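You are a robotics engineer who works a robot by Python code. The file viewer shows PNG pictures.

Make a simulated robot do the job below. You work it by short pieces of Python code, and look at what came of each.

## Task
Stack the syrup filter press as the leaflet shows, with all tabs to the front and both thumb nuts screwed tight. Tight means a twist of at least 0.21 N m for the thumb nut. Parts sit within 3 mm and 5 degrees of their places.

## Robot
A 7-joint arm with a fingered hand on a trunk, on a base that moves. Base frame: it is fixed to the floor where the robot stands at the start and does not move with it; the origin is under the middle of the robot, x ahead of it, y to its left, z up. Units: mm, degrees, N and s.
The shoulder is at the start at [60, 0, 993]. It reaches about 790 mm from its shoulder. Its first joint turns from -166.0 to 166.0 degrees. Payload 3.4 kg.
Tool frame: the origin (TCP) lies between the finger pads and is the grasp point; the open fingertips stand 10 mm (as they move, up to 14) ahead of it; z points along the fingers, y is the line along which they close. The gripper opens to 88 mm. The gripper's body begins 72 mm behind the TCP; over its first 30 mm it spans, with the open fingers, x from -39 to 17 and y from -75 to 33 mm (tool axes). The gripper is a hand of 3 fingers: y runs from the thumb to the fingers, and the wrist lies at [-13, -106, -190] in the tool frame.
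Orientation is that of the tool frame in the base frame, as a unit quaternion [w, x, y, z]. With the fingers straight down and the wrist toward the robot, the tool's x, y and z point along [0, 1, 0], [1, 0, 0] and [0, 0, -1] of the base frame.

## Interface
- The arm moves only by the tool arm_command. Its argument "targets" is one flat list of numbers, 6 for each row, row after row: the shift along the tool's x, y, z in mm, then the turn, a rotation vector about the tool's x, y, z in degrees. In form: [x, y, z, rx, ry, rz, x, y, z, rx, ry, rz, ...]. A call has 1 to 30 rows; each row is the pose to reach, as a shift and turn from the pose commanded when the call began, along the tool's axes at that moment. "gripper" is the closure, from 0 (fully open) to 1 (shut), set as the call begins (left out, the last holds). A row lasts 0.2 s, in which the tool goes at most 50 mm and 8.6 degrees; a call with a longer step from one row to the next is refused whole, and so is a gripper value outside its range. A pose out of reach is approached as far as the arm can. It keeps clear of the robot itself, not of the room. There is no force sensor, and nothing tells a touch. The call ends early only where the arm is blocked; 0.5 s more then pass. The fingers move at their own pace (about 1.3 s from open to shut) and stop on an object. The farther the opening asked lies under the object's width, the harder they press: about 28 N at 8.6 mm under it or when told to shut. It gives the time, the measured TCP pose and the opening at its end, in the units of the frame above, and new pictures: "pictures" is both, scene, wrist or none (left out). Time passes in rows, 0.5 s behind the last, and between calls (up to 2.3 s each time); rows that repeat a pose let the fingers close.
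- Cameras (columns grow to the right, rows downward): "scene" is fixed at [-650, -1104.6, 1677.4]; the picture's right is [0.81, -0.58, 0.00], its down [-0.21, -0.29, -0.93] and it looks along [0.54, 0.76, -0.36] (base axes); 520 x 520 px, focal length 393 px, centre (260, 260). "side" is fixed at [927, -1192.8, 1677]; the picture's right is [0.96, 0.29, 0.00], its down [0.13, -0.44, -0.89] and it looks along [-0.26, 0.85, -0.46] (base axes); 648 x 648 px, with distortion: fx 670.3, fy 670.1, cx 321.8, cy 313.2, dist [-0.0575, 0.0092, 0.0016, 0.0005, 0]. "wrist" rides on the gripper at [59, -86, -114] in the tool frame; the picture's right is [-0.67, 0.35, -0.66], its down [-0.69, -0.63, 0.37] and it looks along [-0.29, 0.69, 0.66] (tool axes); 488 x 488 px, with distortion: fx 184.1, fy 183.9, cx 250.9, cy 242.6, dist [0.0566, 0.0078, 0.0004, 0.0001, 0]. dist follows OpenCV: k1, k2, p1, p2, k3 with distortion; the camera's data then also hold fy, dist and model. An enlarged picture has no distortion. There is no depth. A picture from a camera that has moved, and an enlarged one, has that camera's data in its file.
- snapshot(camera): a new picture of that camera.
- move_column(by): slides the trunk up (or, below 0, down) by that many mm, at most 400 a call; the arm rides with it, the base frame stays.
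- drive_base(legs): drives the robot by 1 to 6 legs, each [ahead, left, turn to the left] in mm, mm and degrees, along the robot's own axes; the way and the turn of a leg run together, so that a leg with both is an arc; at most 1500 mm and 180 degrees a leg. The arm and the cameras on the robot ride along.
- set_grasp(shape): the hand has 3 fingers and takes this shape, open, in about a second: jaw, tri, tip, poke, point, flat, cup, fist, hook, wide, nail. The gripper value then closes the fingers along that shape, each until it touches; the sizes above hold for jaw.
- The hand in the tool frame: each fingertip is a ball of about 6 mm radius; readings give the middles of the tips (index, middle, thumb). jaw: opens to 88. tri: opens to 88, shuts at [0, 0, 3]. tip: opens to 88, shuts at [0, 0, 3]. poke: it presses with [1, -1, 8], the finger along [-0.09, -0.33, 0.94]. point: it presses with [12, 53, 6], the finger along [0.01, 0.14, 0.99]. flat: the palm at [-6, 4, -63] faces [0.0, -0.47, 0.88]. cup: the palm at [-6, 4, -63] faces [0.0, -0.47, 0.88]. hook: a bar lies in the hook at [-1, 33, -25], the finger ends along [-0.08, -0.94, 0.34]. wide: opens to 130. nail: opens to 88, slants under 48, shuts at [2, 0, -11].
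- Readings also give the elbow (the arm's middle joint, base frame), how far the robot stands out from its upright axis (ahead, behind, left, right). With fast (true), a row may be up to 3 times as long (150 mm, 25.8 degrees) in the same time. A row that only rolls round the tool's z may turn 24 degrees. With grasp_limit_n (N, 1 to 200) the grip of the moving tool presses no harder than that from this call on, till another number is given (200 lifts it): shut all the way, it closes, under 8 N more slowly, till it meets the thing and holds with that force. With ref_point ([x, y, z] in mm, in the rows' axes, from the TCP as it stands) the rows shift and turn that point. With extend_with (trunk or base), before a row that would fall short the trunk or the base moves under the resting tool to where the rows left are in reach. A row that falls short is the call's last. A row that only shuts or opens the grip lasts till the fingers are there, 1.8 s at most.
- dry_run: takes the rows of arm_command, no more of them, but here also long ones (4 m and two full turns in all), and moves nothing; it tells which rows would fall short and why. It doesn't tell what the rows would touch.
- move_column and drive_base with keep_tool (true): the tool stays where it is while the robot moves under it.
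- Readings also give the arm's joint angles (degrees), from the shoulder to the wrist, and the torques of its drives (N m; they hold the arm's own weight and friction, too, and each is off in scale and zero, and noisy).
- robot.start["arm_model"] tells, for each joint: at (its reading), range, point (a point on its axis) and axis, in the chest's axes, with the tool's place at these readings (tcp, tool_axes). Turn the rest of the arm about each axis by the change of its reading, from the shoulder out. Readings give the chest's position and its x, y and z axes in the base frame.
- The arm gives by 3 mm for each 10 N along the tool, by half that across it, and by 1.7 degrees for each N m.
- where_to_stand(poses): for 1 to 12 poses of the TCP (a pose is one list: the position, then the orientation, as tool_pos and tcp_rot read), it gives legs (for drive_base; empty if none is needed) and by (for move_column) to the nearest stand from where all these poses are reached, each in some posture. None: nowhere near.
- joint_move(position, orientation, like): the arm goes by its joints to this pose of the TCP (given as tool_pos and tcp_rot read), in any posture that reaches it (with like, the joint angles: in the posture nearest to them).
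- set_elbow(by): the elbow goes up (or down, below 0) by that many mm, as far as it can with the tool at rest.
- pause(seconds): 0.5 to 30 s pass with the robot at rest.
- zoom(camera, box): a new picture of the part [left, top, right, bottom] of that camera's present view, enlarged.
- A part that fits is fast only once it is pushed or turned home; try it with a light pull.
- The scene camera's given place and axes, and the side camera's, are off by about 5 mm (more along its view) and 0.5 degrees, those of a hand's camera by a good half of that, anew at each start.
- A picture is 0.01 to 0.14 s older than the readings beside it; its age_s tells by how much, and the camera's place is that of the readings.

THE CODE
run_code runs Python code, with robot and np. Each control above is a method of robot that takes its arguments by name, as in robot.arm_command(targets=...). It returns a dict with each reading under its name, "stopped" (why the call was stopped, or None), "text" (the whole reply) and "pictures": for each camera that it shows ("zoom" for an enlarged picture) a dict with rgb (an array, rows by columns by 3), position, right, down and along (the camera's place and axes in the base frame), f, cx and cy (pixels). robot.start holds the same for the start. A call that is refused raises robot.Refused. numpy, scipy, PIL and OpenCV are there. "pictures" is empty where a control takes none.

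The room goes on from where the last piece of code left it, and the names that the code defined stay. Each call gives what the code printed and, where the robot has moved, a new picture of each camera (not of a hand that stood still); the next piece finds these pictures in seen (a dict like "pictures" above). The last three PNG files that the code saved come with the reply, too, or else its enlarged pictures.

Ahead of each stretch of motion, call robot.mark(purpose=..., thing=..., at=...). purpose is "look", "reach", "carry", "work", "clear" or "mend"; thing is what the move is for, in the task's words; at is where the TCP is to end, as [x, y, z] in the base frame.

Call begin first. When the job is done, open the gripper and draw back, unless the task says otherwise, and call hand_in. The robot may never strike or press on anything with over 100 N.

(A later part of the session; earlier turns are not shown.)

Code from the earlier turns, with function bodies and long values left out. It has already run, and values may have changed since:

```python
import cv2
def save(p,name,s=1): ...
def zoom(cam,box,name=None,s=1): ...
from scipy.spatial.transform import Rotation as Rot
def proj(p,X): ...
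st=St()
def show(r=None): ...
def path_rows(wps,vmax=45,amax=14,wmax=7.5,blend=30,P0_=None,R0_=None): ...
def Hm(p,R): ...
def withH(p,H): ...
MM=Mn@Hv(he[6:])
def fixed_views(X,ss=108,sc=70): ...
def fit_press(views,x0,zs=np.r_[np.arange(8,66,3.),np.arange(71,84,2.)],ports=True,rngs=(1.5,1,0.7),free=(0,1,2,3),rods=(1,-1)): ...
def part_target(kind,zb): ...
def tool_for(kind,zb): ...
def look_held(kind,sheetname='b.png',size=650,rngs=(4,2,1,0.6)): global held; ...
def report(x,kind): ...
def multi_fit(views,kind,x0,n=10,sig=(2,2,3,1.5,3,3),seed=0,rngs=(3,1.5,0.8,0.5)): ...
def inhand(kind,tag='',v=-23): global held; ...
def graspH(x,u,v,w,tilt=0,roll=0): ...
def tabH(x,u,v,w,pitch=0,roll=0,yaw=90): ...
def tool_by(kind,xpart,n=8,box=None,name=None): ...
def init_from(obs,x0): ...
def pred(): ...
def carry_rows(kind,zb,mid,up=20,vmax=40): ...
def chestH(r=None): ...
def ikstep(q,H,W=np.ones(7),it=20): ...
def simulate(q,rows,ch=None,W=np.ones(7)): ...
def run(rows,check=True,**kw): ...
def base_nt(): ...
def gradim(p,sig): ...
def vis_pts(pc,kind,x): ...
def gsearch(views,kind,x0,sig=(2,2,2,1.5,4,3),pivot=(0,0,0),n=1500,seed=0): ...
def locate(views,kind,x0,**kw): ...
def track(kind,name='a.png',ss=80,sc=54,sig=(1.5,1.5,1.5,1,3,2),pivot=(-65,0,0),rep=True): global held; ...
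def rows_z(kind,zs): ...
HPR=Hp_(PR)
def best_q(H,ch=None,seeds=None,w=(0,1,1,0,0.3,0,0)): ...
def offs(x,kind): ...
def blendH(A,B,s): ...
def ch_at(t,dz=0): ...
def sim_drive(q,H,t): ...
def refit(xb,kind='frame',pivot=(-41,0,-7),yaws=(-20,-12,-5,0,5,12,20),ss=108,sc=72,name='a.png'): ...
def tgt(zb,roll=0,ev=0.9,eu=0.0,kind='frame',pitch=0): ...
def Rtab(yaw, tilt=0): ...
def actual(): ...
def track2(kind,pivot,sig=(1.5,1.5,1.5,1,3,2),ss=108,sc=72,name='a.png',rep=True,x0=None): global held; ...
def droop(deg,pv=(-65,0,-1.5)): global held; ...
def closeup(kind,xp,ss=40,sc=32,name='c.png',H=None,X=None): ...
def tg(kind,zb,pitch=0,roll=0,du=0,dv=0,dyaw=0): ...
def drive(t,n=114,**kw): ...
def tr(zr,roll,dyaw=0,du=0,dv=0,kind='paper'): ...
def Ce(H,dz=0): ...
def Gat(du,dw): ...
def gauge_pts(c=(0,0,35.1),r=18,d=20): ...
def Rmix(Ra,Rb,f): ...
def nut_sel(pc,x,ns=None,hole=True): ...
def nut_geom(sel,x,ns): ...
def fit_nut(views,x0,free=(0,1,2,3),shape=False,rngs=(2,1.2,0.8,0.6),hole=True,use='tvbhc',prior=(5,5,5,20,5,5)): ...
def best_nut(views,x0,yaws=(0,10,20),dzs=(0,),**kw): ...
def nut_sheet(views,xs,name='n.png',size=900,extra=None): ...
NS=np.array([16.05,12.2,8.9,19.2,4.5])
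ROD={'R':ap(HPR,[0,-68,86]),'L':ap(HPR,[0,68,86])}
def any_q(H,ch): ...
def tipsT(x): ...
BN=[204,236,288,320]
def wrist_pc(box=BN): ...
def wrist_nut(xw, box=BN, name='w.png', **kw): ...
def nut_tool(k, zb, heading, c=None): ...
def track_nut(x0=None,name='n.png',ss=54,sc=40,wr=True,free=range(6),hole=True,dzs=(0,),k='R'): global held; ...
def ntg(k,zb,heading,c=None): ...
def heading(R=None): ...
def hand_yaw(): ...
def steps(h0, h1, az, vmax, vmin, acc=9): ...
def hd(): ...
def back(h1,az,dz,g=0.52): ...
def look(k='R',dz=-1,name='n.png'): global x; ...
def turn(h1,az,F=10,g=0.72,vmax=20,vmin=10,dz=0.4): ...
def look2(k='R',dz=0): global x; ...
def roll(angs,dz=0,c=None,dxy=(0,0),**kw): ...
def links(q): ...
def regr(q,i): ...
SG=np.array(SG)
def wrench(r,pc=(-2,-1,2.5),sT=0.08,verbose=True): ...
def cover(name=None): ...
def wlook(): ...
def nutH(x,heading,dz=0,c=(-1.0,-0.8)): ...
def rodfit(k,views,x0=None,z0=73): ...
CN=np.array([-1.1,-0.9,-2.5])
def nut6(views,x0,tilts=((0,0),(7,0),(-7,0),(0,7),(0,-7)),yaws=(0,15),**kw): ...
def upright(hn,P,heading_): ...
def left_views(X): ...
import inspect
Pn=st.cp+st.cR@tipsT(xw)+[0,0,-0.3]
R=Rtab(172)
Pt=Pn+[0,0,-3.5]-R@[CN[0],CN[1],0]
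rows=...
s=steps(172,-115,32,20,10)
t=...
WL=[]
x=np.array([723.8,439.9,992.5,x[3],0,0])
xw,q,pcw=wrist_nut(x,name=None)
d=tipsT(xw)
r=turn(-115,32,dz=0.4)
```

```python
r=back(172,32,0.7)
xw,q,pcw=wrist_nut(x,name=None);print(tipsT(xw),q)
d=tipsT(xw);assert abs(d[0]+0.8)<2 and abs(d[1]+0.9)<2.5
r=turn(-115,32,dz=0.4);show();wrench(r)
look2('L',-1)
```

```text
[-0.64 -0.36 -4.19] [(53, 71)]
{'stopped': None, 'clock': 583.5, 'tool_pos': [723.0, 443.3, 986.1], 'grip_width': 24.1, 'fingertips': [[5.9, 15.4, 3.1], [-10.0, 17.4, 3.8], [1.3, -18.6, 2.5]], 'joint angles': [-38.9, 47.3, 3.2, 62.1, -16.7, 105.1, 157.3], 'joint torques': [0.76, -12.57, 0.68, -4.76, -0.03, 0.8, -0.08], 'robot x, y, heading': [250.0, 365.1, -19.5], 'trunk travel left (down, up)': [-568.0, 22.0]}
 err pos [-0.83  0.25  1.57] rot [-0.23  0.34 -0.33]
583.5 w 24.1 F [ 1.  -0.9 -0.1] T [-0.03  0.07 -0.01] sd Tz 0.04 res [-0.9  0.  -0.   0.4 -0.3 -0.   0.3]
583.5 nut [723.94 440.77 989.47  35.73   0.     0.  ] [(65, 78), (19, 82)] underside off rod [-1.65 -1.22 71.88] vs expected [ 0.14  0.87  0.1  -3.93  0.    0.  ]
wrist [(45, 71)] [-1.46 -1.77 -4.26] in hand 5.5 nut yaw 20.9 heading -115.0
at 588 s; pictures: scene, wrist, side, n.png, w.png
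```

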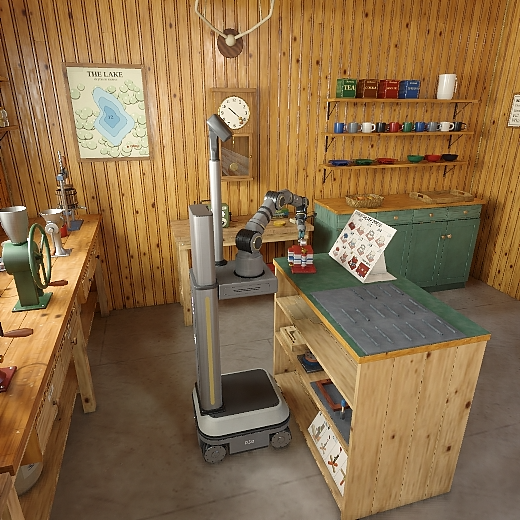

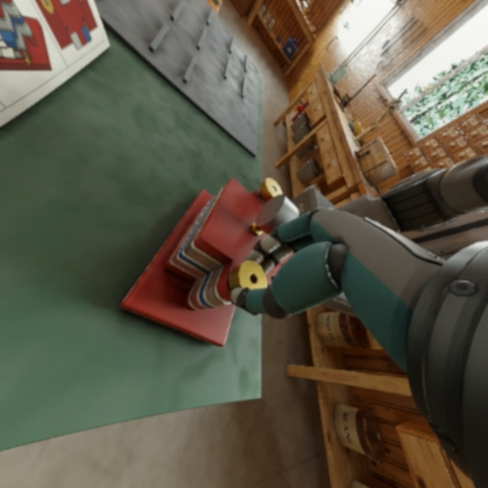

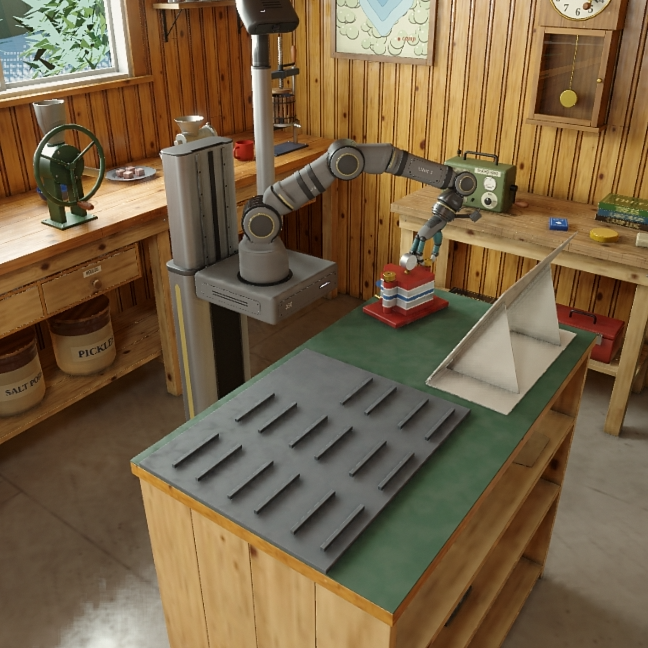

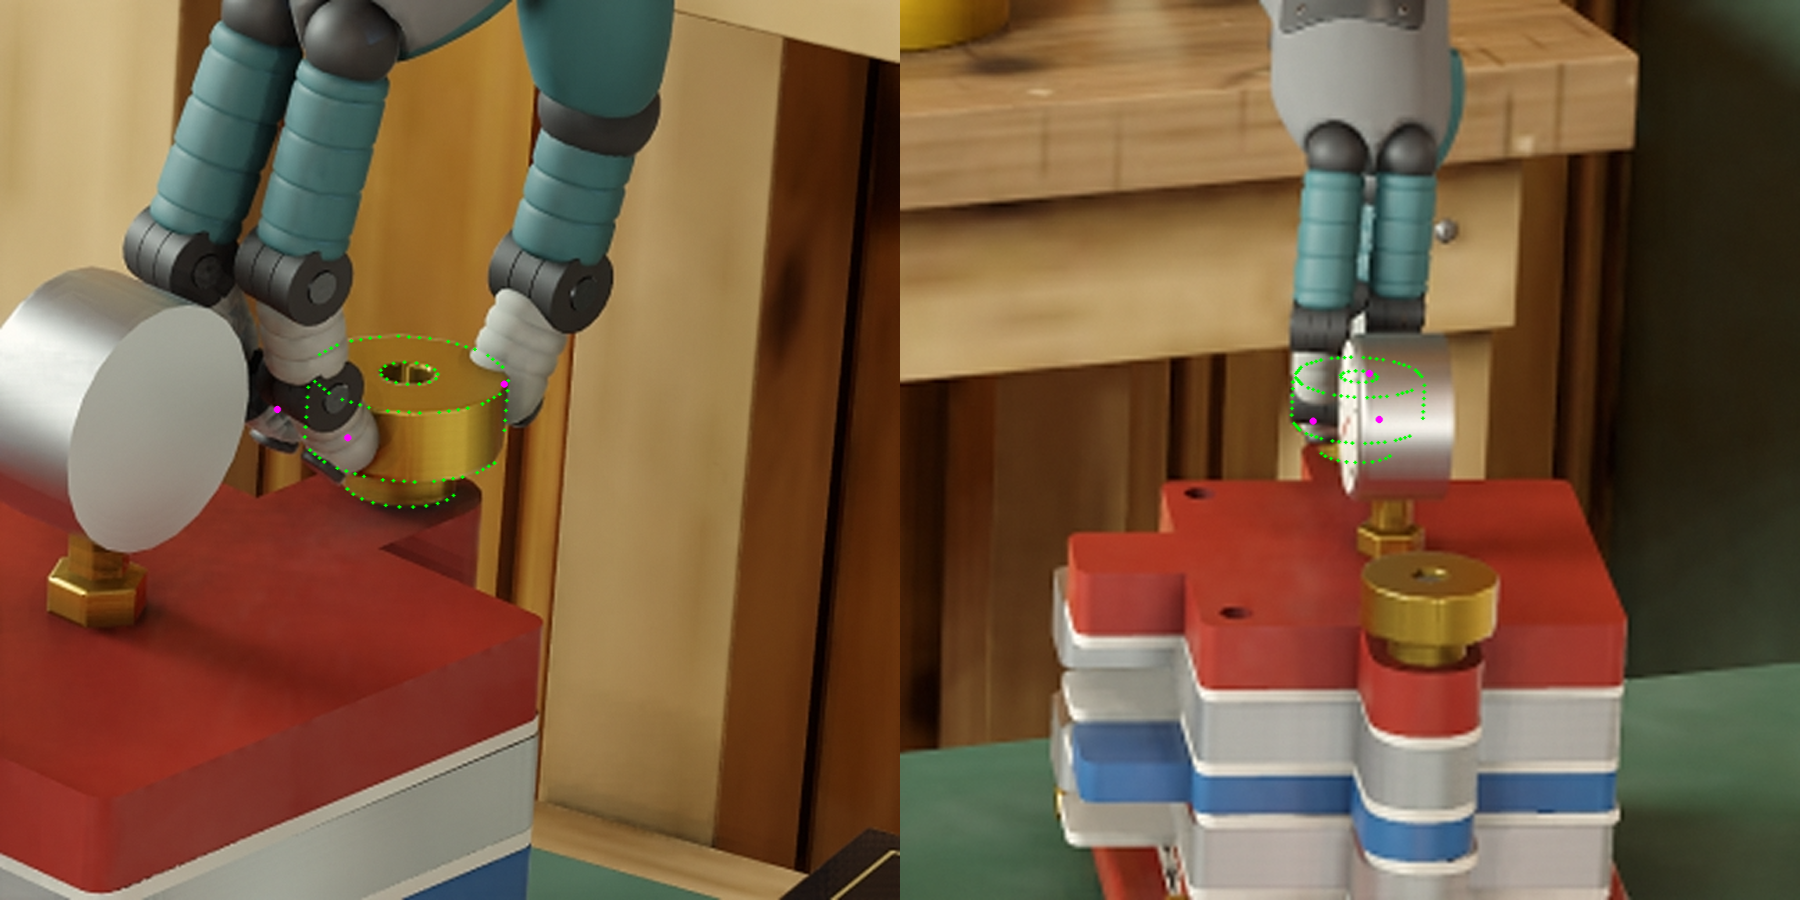

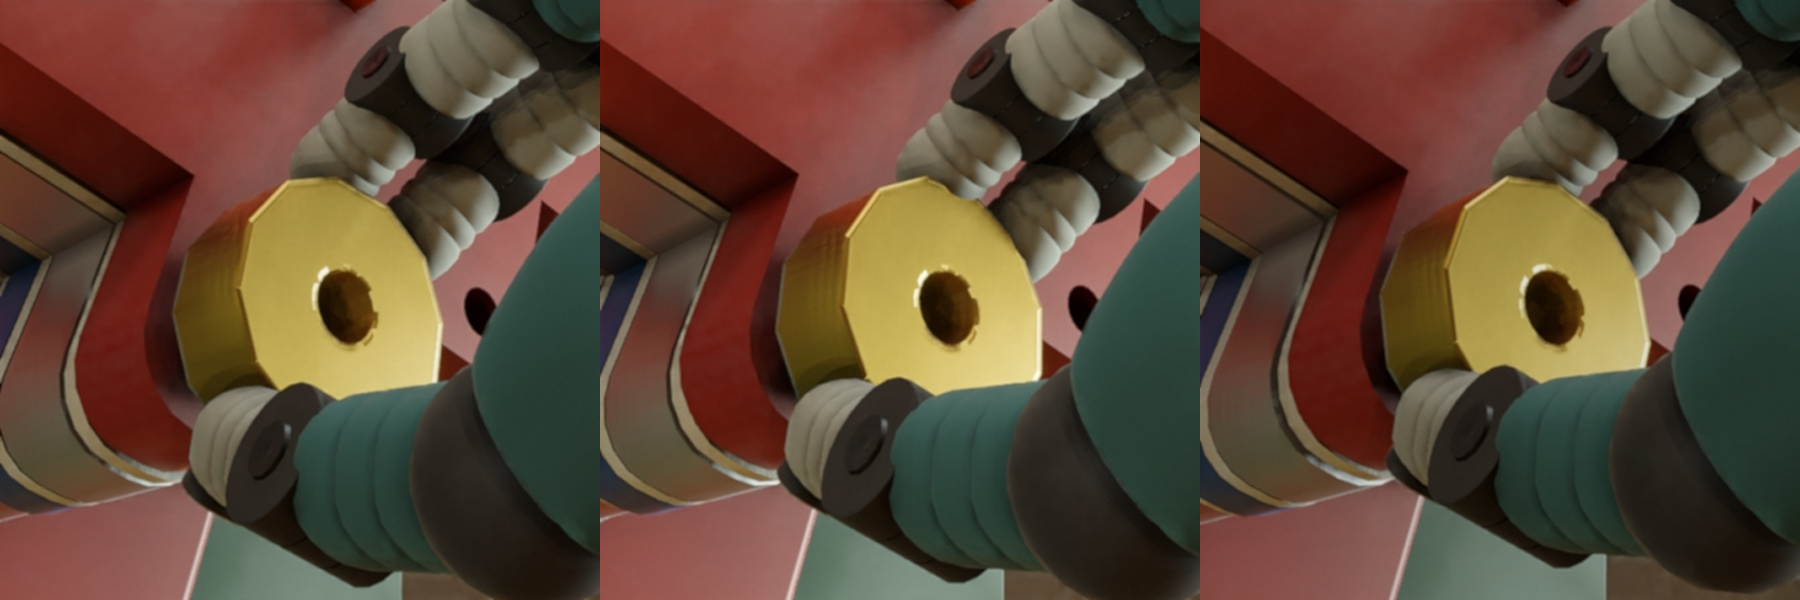

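```python
r=back(172,32,0.4)
xw,q,pcw=wrist_nut(x,name=None);print(tipsT(xw),q)
d=tipsT(xw);assert abs(d[0]+0.8)<2 and abs(d[1]+0.9)<2.5
r=turn(-115,32,dz=0.4,F=12,g=0.74);show();wrench(r)
look2('L',-1)
```

```text
[-0.07 -0.27 -3.96] [(53, 67)]
{'stopped': None, 'clock': 603.1, 'tool_pos': [722.5, 443.1, 985.1], 'grip_width': 19.6, 'fingertips': [[4.4, 15.0, 3.1], [-8.5, 15.9, 2.7], [-0.3, -18.4, 3.1]], 'joint angles': [-41.4, 47.1, -1.1, 62.6, -14.2, 104.5, 155.8], 'joint torques': [1.45, -12.97, 0.02, -4.56, -0.53, 0.61, -0.02], 'robot x, y, heading': [250.0, 365.1, -19.5], 'trunk travel left (down, up)': [-568.0, 22.0]}
 err pos [-1.33  0.05  1.37] rot [-0.28  0.24  0.03]
603.1 w 19.6 F [-0.6 -1.2 -0.4] T [-0.   -0.04  0.09] sd Tz 0.04 res [-1.6  1.4 -1.3 -1.   0.5  0.2 -0.3]
603.1 nut [723.57 440.87 988.79  33.     0.     0.  ] [(60, 78), (26, 82)] underside off rod [-2.03 -1.34 71.2 ] vs expected [-0.23  0.97  0.32 -2.72  0.    0.  ]
wrist [(43, 71)] [-1.03 -1.31 -2.86] in hand 6.1 nut yaw 21.8 heading -115.0
at 607 s; pictures: scene, wrist, side, n.png, w.png
```

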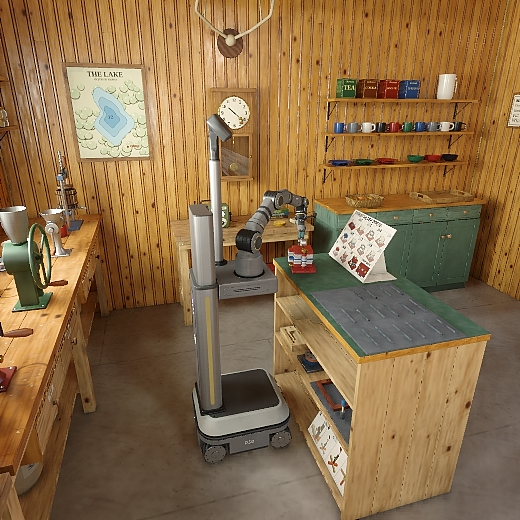

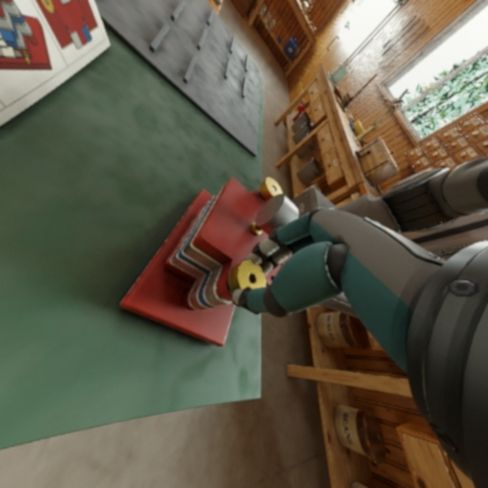

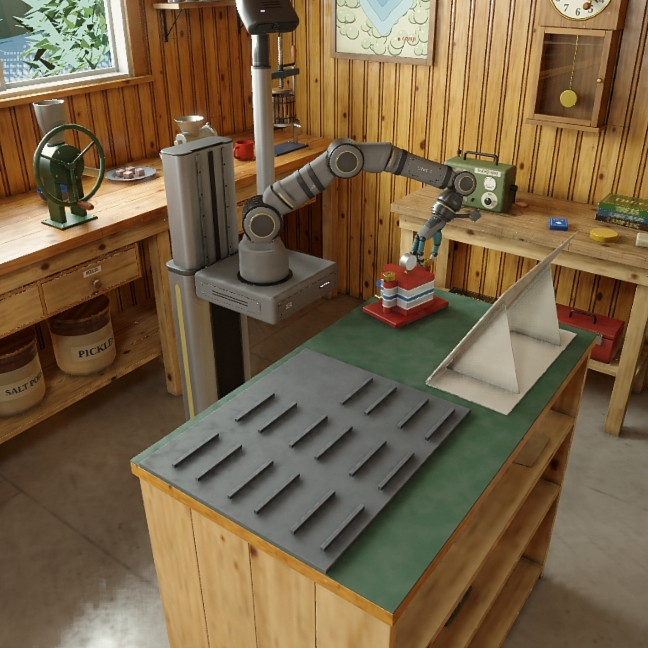

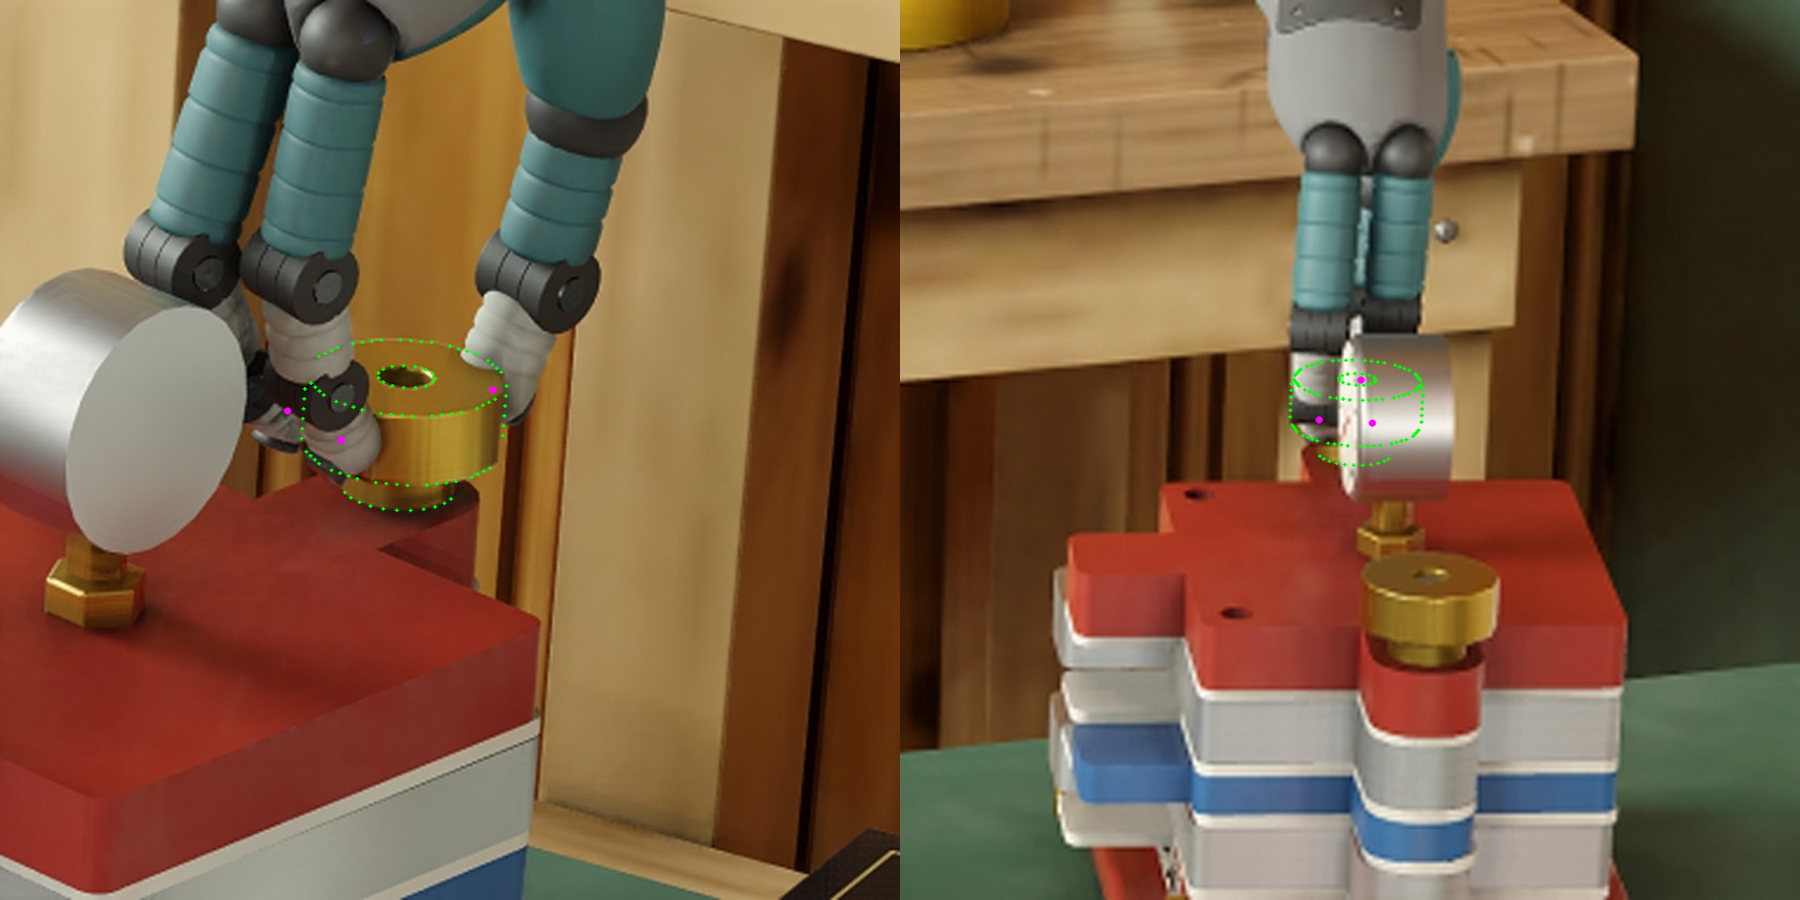

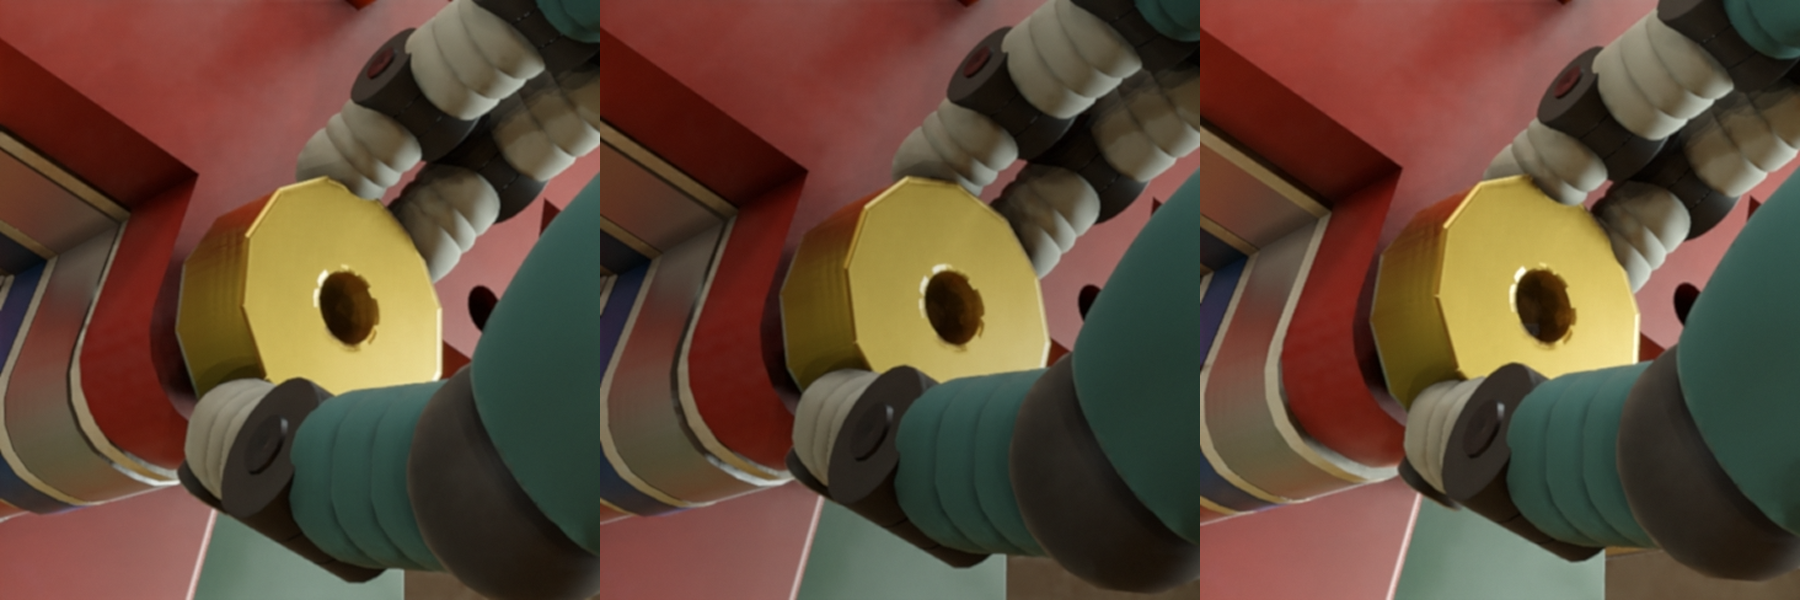

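```python
def enh(a):
    g=a.astype(np.float32).mean(2);g=cv2.GaussianBlur(g,(0,0),a.shape[0]/200)-cv2.GaussianBlur(g,(0,0),a.shape[0]/25)
    return np.repeat(np.clip(128+g*20,0,255).astype(np.uint8)[...,None],3,2)
print([a.shape for a in WL])
save(np.hstack([cv2.resize(enh(a)[a.shape[0]//4:a.shape[0]*3//4,a.shape[0]*3//10:a.shape[0]*8//10],(450,450)) for a in WL]),'e.png')
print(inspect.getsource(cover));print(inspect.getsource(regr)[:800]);print(SG)
```

```text
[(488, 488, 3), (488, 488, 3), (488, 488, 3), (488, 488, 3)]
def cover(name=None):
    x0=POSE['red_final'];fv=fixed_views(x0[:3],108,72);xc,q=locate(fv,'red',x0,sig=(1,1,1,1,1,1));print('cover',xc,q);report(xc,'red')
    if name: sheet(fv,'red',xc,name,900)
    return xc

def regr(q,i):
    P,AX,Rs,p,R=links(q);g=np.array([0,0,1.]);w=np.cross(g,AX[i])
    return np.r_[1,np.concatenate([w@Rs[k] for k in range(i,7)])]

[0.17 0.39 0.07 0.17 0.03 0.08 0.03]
at 607 s; pictures: e.png
```

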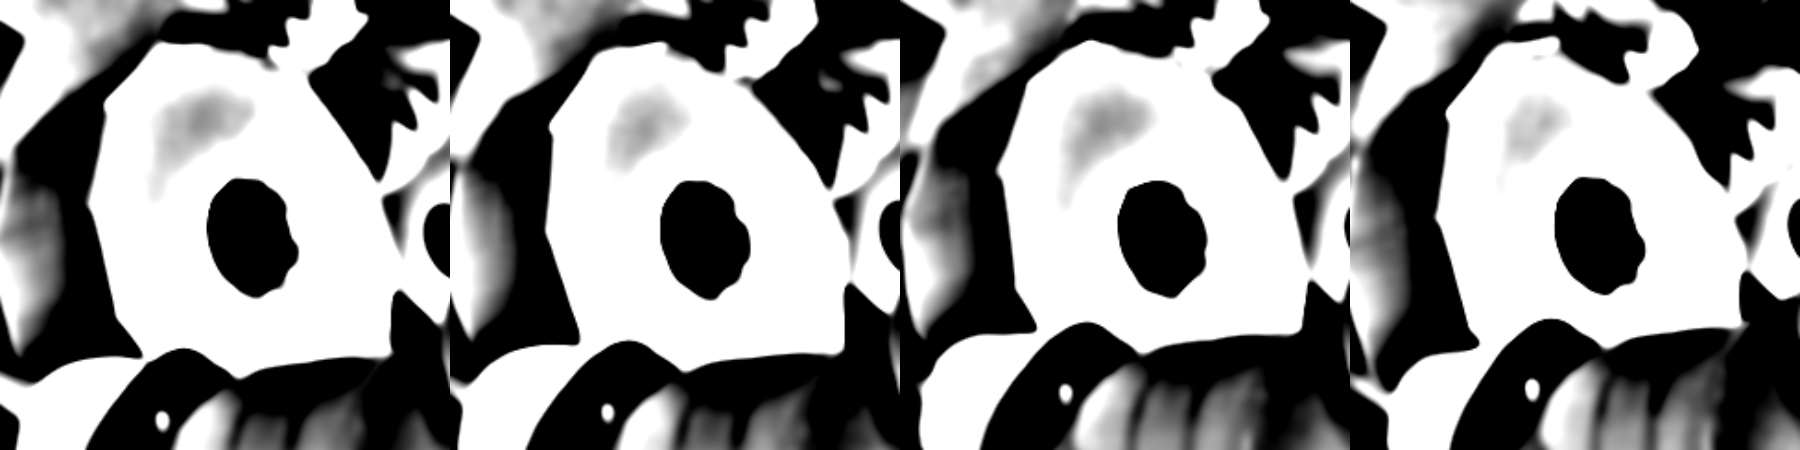

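```python
def enh(a,s1=1.0,s2=4,k=50):
    g=a.astype(np.float32).mean(2);g=cv2.GaussianBlur(g,(0,0),s1)-cv2.GaussianBlur(g,(0,0),s2)
    return np.repeat(np.clip(128+g*k,0,255).astype(np.uint8)[...,None],3,2)
crop=lambda a:cv2.resize(a[130:350,140:360],(450,450),interpolation=cv2.INTER_CUBIC)
save(np.vstack([np.hstack([crop(enh(a)) for a in WL]),np.hstack([crop(np.clip((a.astype(float)-[180,150,60])*4,0,255).astype(np.uint8)) for a in WL])]),'e.png')
```

```text
at 607 s; pictures: e.png
```

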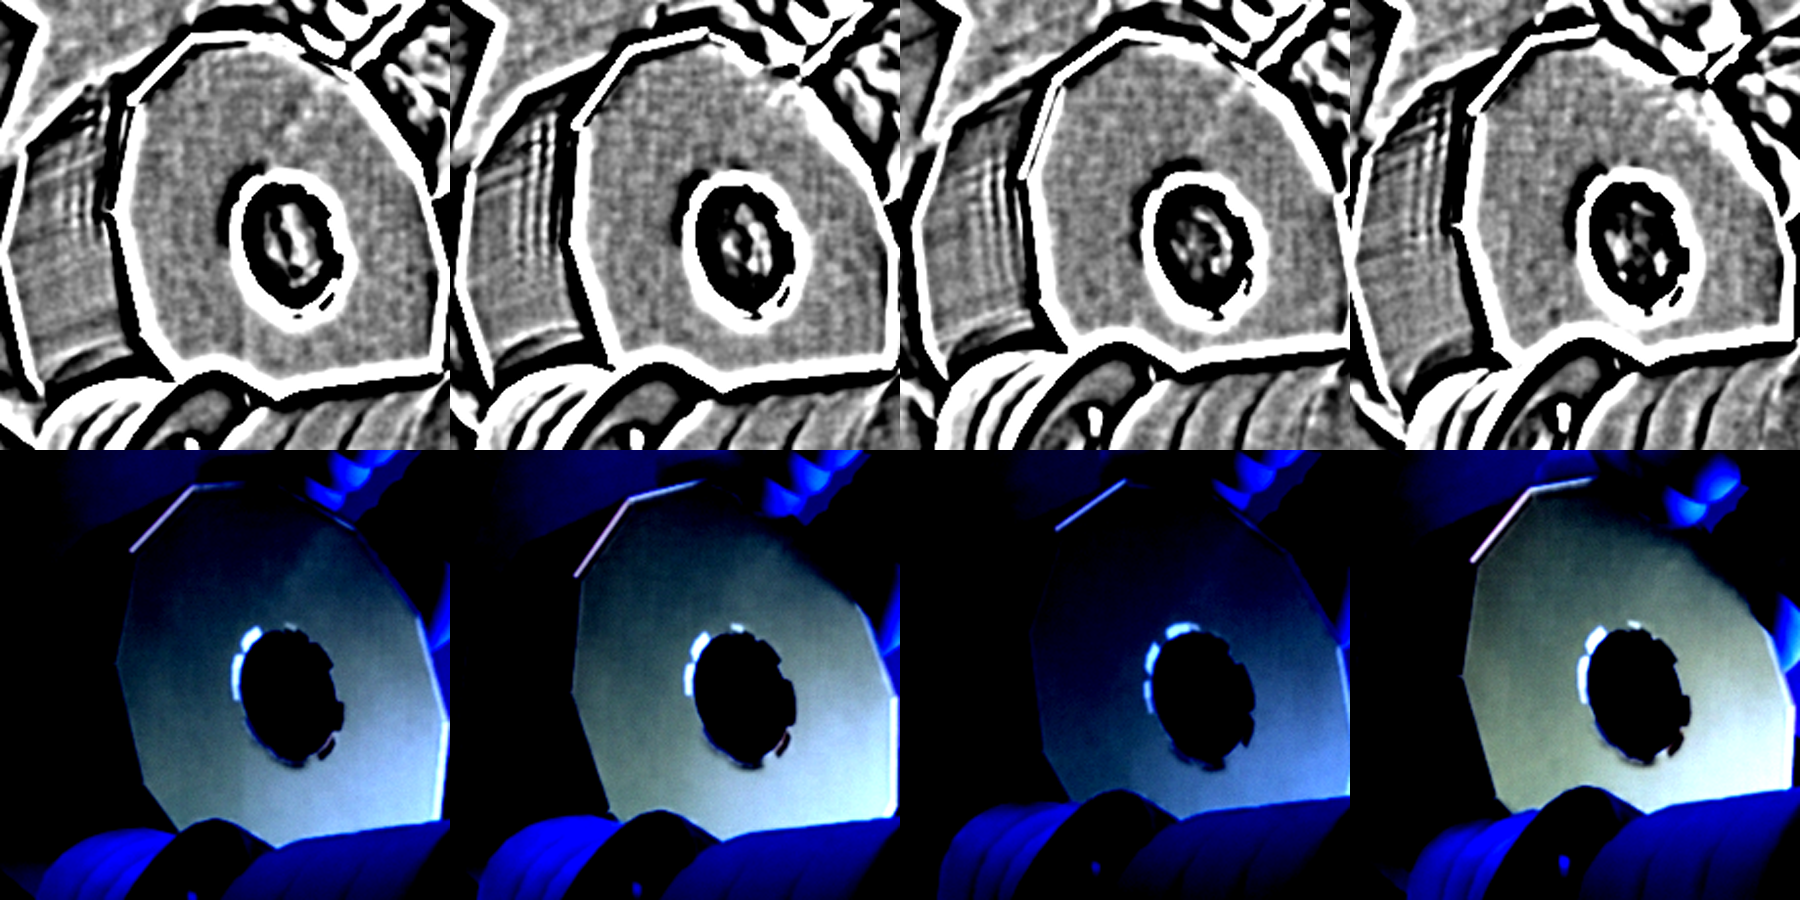

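```python
from scipy.ndimage import map_coordinates
from scipy.optimize import minimize
p_=zoom('wrist',BN)
RT0=Rtab(19.34);PC0=withH(p_,Hm(np.zeros(3),RT0)@MM)
def inhand(rgb,c0=(-0.8,-1.0,-3.5),draw=False):
    g=cv2.GaussianBlur(np.sqrt(rgb.astype(np.float32)),(0,0),1.6)
    gx=[cv2.Sobel(g[...,i],cv2.CV_32F,1,0)/8 for i in range(3)];gy=[cv2.Sobel(g[...,i],cv2.CV_32F,0,1)/8 for i in range(3)]
    u=np.linspace(0.06,0.94,9);k=np.arange(12);ah=np.radians(np.arange(0,360,12))
    def pts(v):
        a=np.radians(v[3]+30*k);b=a+np.radians(30);R=15.9
        A=np.c_[np.cos(a),np.sin(a),0*a]*R;B=np.c_[np.cos(b),np.sin(b),0*b]*R
        X=(A[:,None]*(1-u)[None,:,None]+B[:,None]*u[None,:,None]).reshape(-1,3);T=np.repeat(B-A,len(u),0)
        Xh=np.c_[np.cos(ah),np.sin(ah),0*ah]*4.5;Th=np.c_[-np.sin(ah),np.cos(ah),0*ah]
        X=np.vstack([X,Xh])+[0,0,v[2]]+[v[0],v[1],0];T=np.vstack([T,Th]);Xt=X@RT0.T;Tt=T@RT0.T
        uv=proj(PC0,Xt);t=proj(PC0,Xt+0.01*Tt)-uv;t/=np.linalg.norm(t,axis=1)[:,None]
        return uv,np.c_[t[:,1],-t[:,0]]
    def sc(v):
        uv,n=pts(v);c=[uv[:,1],uv[:,0]]
        e=np.sqrt(sum((map_coordinates(gx[i],c,order=1)*n[:,0]+map_coordinates(gy[i],c,order=1)*n[:,1])**2 for i in range(3)))
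        return -np.sqrt(np.minimum(e,1.2)).mean()
    cand=[]
    for dx in(-1.2,-0.4,0.4,1.2):
        for dy in(-1.2,-0.4,0.4,1.2):
            for dz in (-0.8,0,0.8):
                for y in range(0,30,6):
                    v=np.r_[np.array(c0)+[dx,dy,dz],y];cand.append((sc(v),v))
    cand.sort(key=lambda a:a[0]);out=[]
    for s,v in cand[:8]:
        o=minimize(sc,v,method='Nelder-Mead',options=dict(initial_simplex=np.vstack([v,v+np.diag([.3,.3,.5,3])]),xatol=0.03,fatol=1e-4));out.append((o.fun,o.x))
    out.sort(key=lambda a:a[0]);v=out[0][1];v[3]%=30
    im=None
    if draw:
        im=cv2.resize(rgb,None,fx=1.5,fy=1.5,interpolation=cv2.INTER_CUBIC)
        for q in pts(v)[0]: cv2.circle(im,(int((q[0]+.5)*1.5),int((q[1]+.5)*1.5)),1,(0,255,0),-1)
        im=im[150:600,170:620]
    return v,out[0][0],im
import time;t0=time.time()
o=[inhand(a,draw=True) for a in WL+[p_['rgb']]]
for a in o:print(a[0],a[1])
print(time.time()-t0)
save(np.hstack([a[2] for a in o[:4]]),'e.png')
```

```text
[-1.81  0.04 -1.47 25.63] -0.8146787671669817
[-2.89  1.38  0.06 21.1 ] -0.8003741205021694
[-2.06 -0.3  -2.43  8.03] -0.8058368425475758
[-1.99  0.77 -0.52 23.89] -0.7664596988434391
[-2.96  1.78  1.02 24.03] -0.792401307097028
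5.081231594085693
at 610 s; pictures: e.png
```

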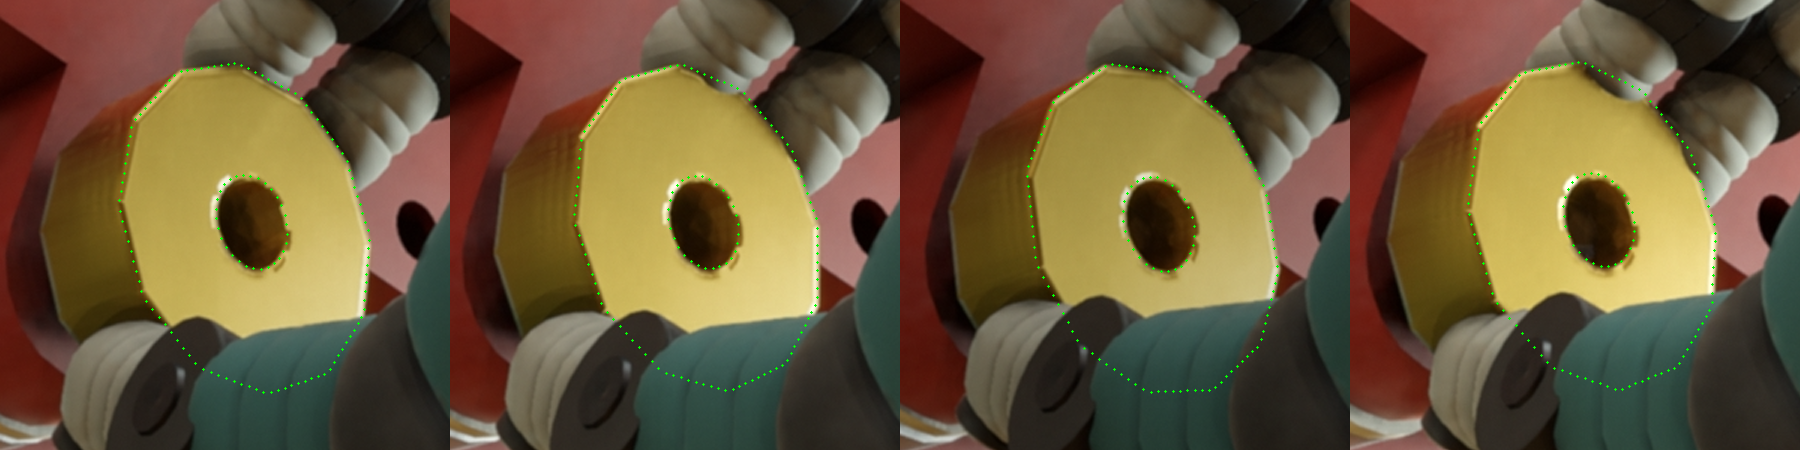

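```python
src=inspect.getsource(inhand).replace("for dz in (-0.8,0,0.8):","for dz in (0,):").replace("return -np.sqrt(np.minimum(e,1.2)).mean()","return -np.sqrt(np.minimum(e,1.2)).mean()+0.2*(v[2]-c0[2])**2")
exec(src)
TR=[]
def obs(fit=True):
    p=zoom('wrist',BN);TR.append(dict(rgb=p['rgb'],r=st.r,h=hd(),cR=st.cR.copy(),R=st.R.copy()))
def digest(n,name='w.png'):
    ims=[]
    for o in TR[-n:]:
        v,s,im=inhand(o['rgb'],draw=True);o['v']=v;W=wrench(o['r'],verbose=False)
        print('t',o['r']['clock'],'h',round(o['h'],1),'w',o['r']['grip_width'],'c',v[:2].round(1),'ph',round(v[3],1),'world',round((v[3]-o['h'])%30,1),'F',W[:3].round(1),'Tz',W[5].round(2),'j7',o['r']['joint torques'][6],'tips',o['r']['fingertips'],'rz err',np.degrees(Rot.from_matrix(o['cR'].T@o['R']).as_rotvec()).round(2))
        ims.append(im)
    while len(ims)%4: ims.append(np.zeros_like(ims[0]))
    save(np.vstack([np.hstack(ims[i:i+4]) for i in range(0,len(ims),4)]),name)
r=back(172,32,0.3);obs()
v,_,_=inhand(TR[-1]['rgb']);print(v);assert abs(v[0]+0.5)<1.5 and abs(v[1]+0.9)<2
r=roll([0,0,8,22,36,45],dz=0.3,gripper=0.80,grasp_limit_n=200);obs()
digest(2)
```

```text
[-0.37 -0.32 -3.44 12.48]
t 618.6 h 172.0 w 40.3 c [-0.4 -0.3] ph 12.5 world 20.5 F [-0.1  0.3 -0.7] Tz 0.06 j7 -0.04 tips [[4.5, 26.8, 3.2], [-10.2, 26.7, 4.2], [0.5, -27.5, 3.0]] rz err [-0.37  0.17  0.4 ]
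t 622.7 h 127.0 w 18.6 c [ 0.1 -2. ] ph 27.4 world 20.4 F [ 2.4 -0.5 -1. ] Tz 0.02 j7 -0.14 tips [[4.7, 15.5, 3.2], [-8.9, 16.9, 2.8], [2.1, -15.7, 3.5]] rz err [-0.3   0.42  0.3 ]
at 623 s; pictures: scene, wrist, side, w.png
```

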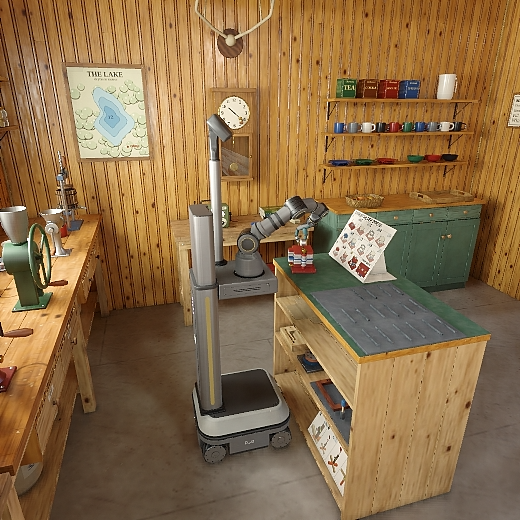

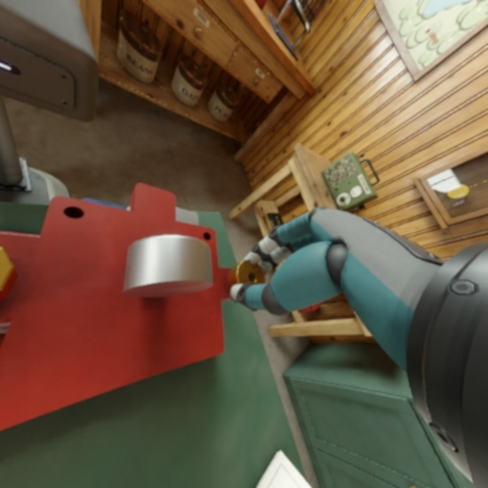

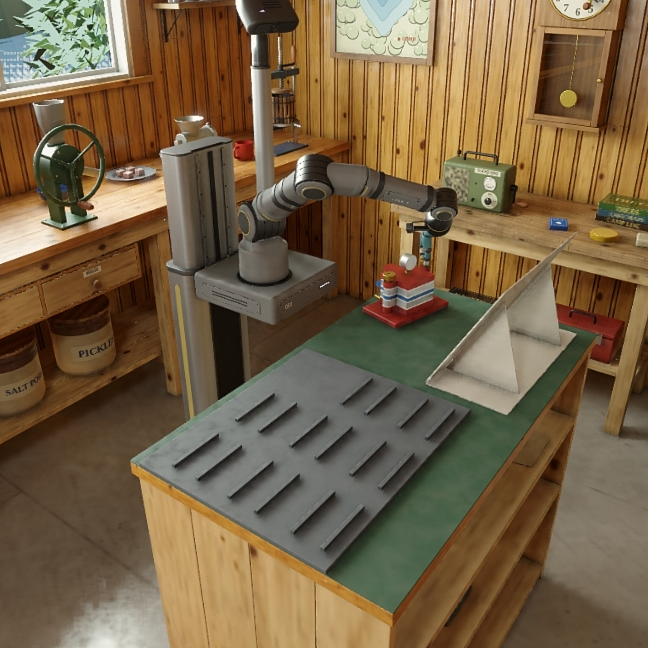

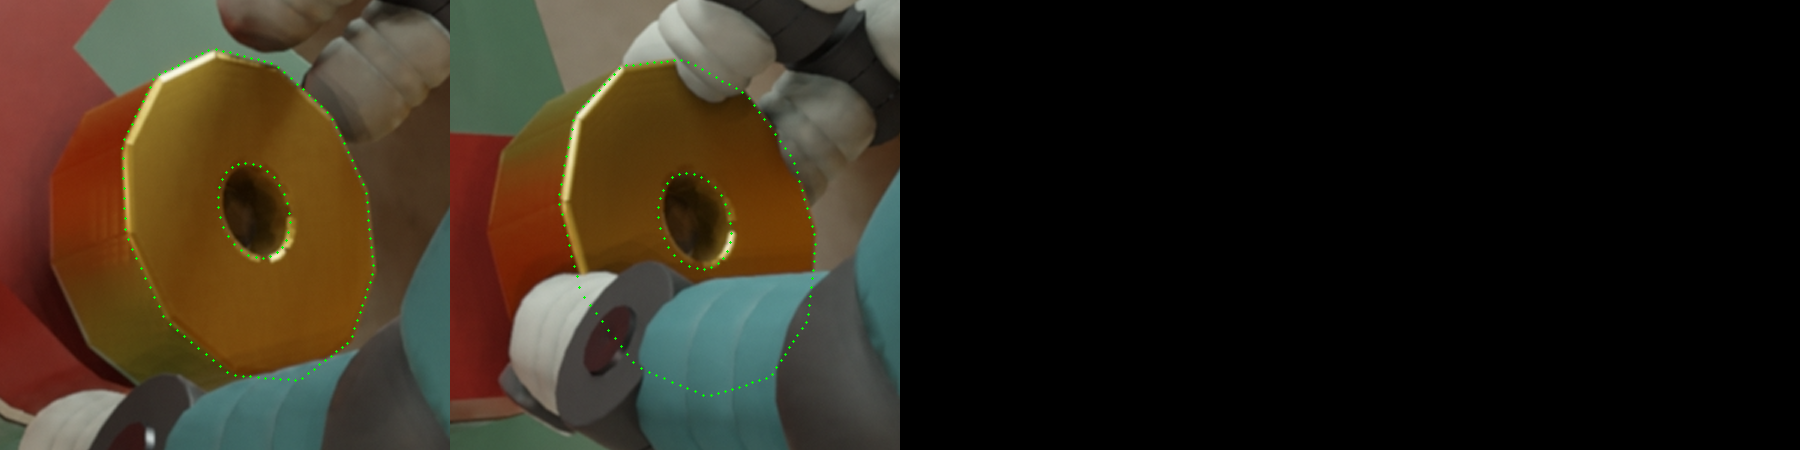

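```python
r=roll([15],dxy=(0.4,-0.3));obs()
fv=fixed_views(x[:3]+[0,0,-6],54,40)
digest(3)
x,_,q=best_nut(fv,np.r_[723.7,440.7,988.6,0,0,0],yaws=(0,10,20),dzs=(-0.4,0.4),prior=(2,1,5,20,2,2),rngs=(2,1.2,0.8,0.6));print(x,q,x[2]-NS[3]-HPR[2,3]);nut_sheet(fv,[x],'n.png')
```

```text
t 618.6 h 172.0 w 40.3 c [-0.4 -0.3] ph 12.5 world 20.5 F [-0.1  0.3 -0.7] Tz 0.06 j7 -0.04 tips [[4.5, 26.8, 3.2], [-10.2, 26.7, 4.2], [0.5, -27.5, 3.0]] rz err [-0.37  0.17  0.4 ]
t 622.7 h 127.0 w 18.6 c [ 0.1 -2. ] ph 27.4 world 20.4 F [ 2.4 -0.5 -1. ] Tz 0.02 j7 -0.14 tips [[4.7, 15.5, 3.2], [-8.9, 16.9, 2.8], [2.1, -15.7, 3.5]] rz err [-0.3   0.42  0.3 ]
t 627.7 h 112.0 w 15.8 c [-0.1 -0.7] ph 29.2 world 7.2 F [ 2.1  0.2 -0.8] Tz -0.03 j7 -0.08 tips [[5.3, 15.2, 4.1], [-9.1, 15.1, 4.3], [2.1, -15.7, 3.5]] rz err [-0.12  0.23  0.37]
[723.61 440.69 988.61  18.47   0.     0.  ] [(46, 82), (29, 78)] 71.01468103829018
at 629 s; pictures: scene, wrist, side, w.png, n.png
```

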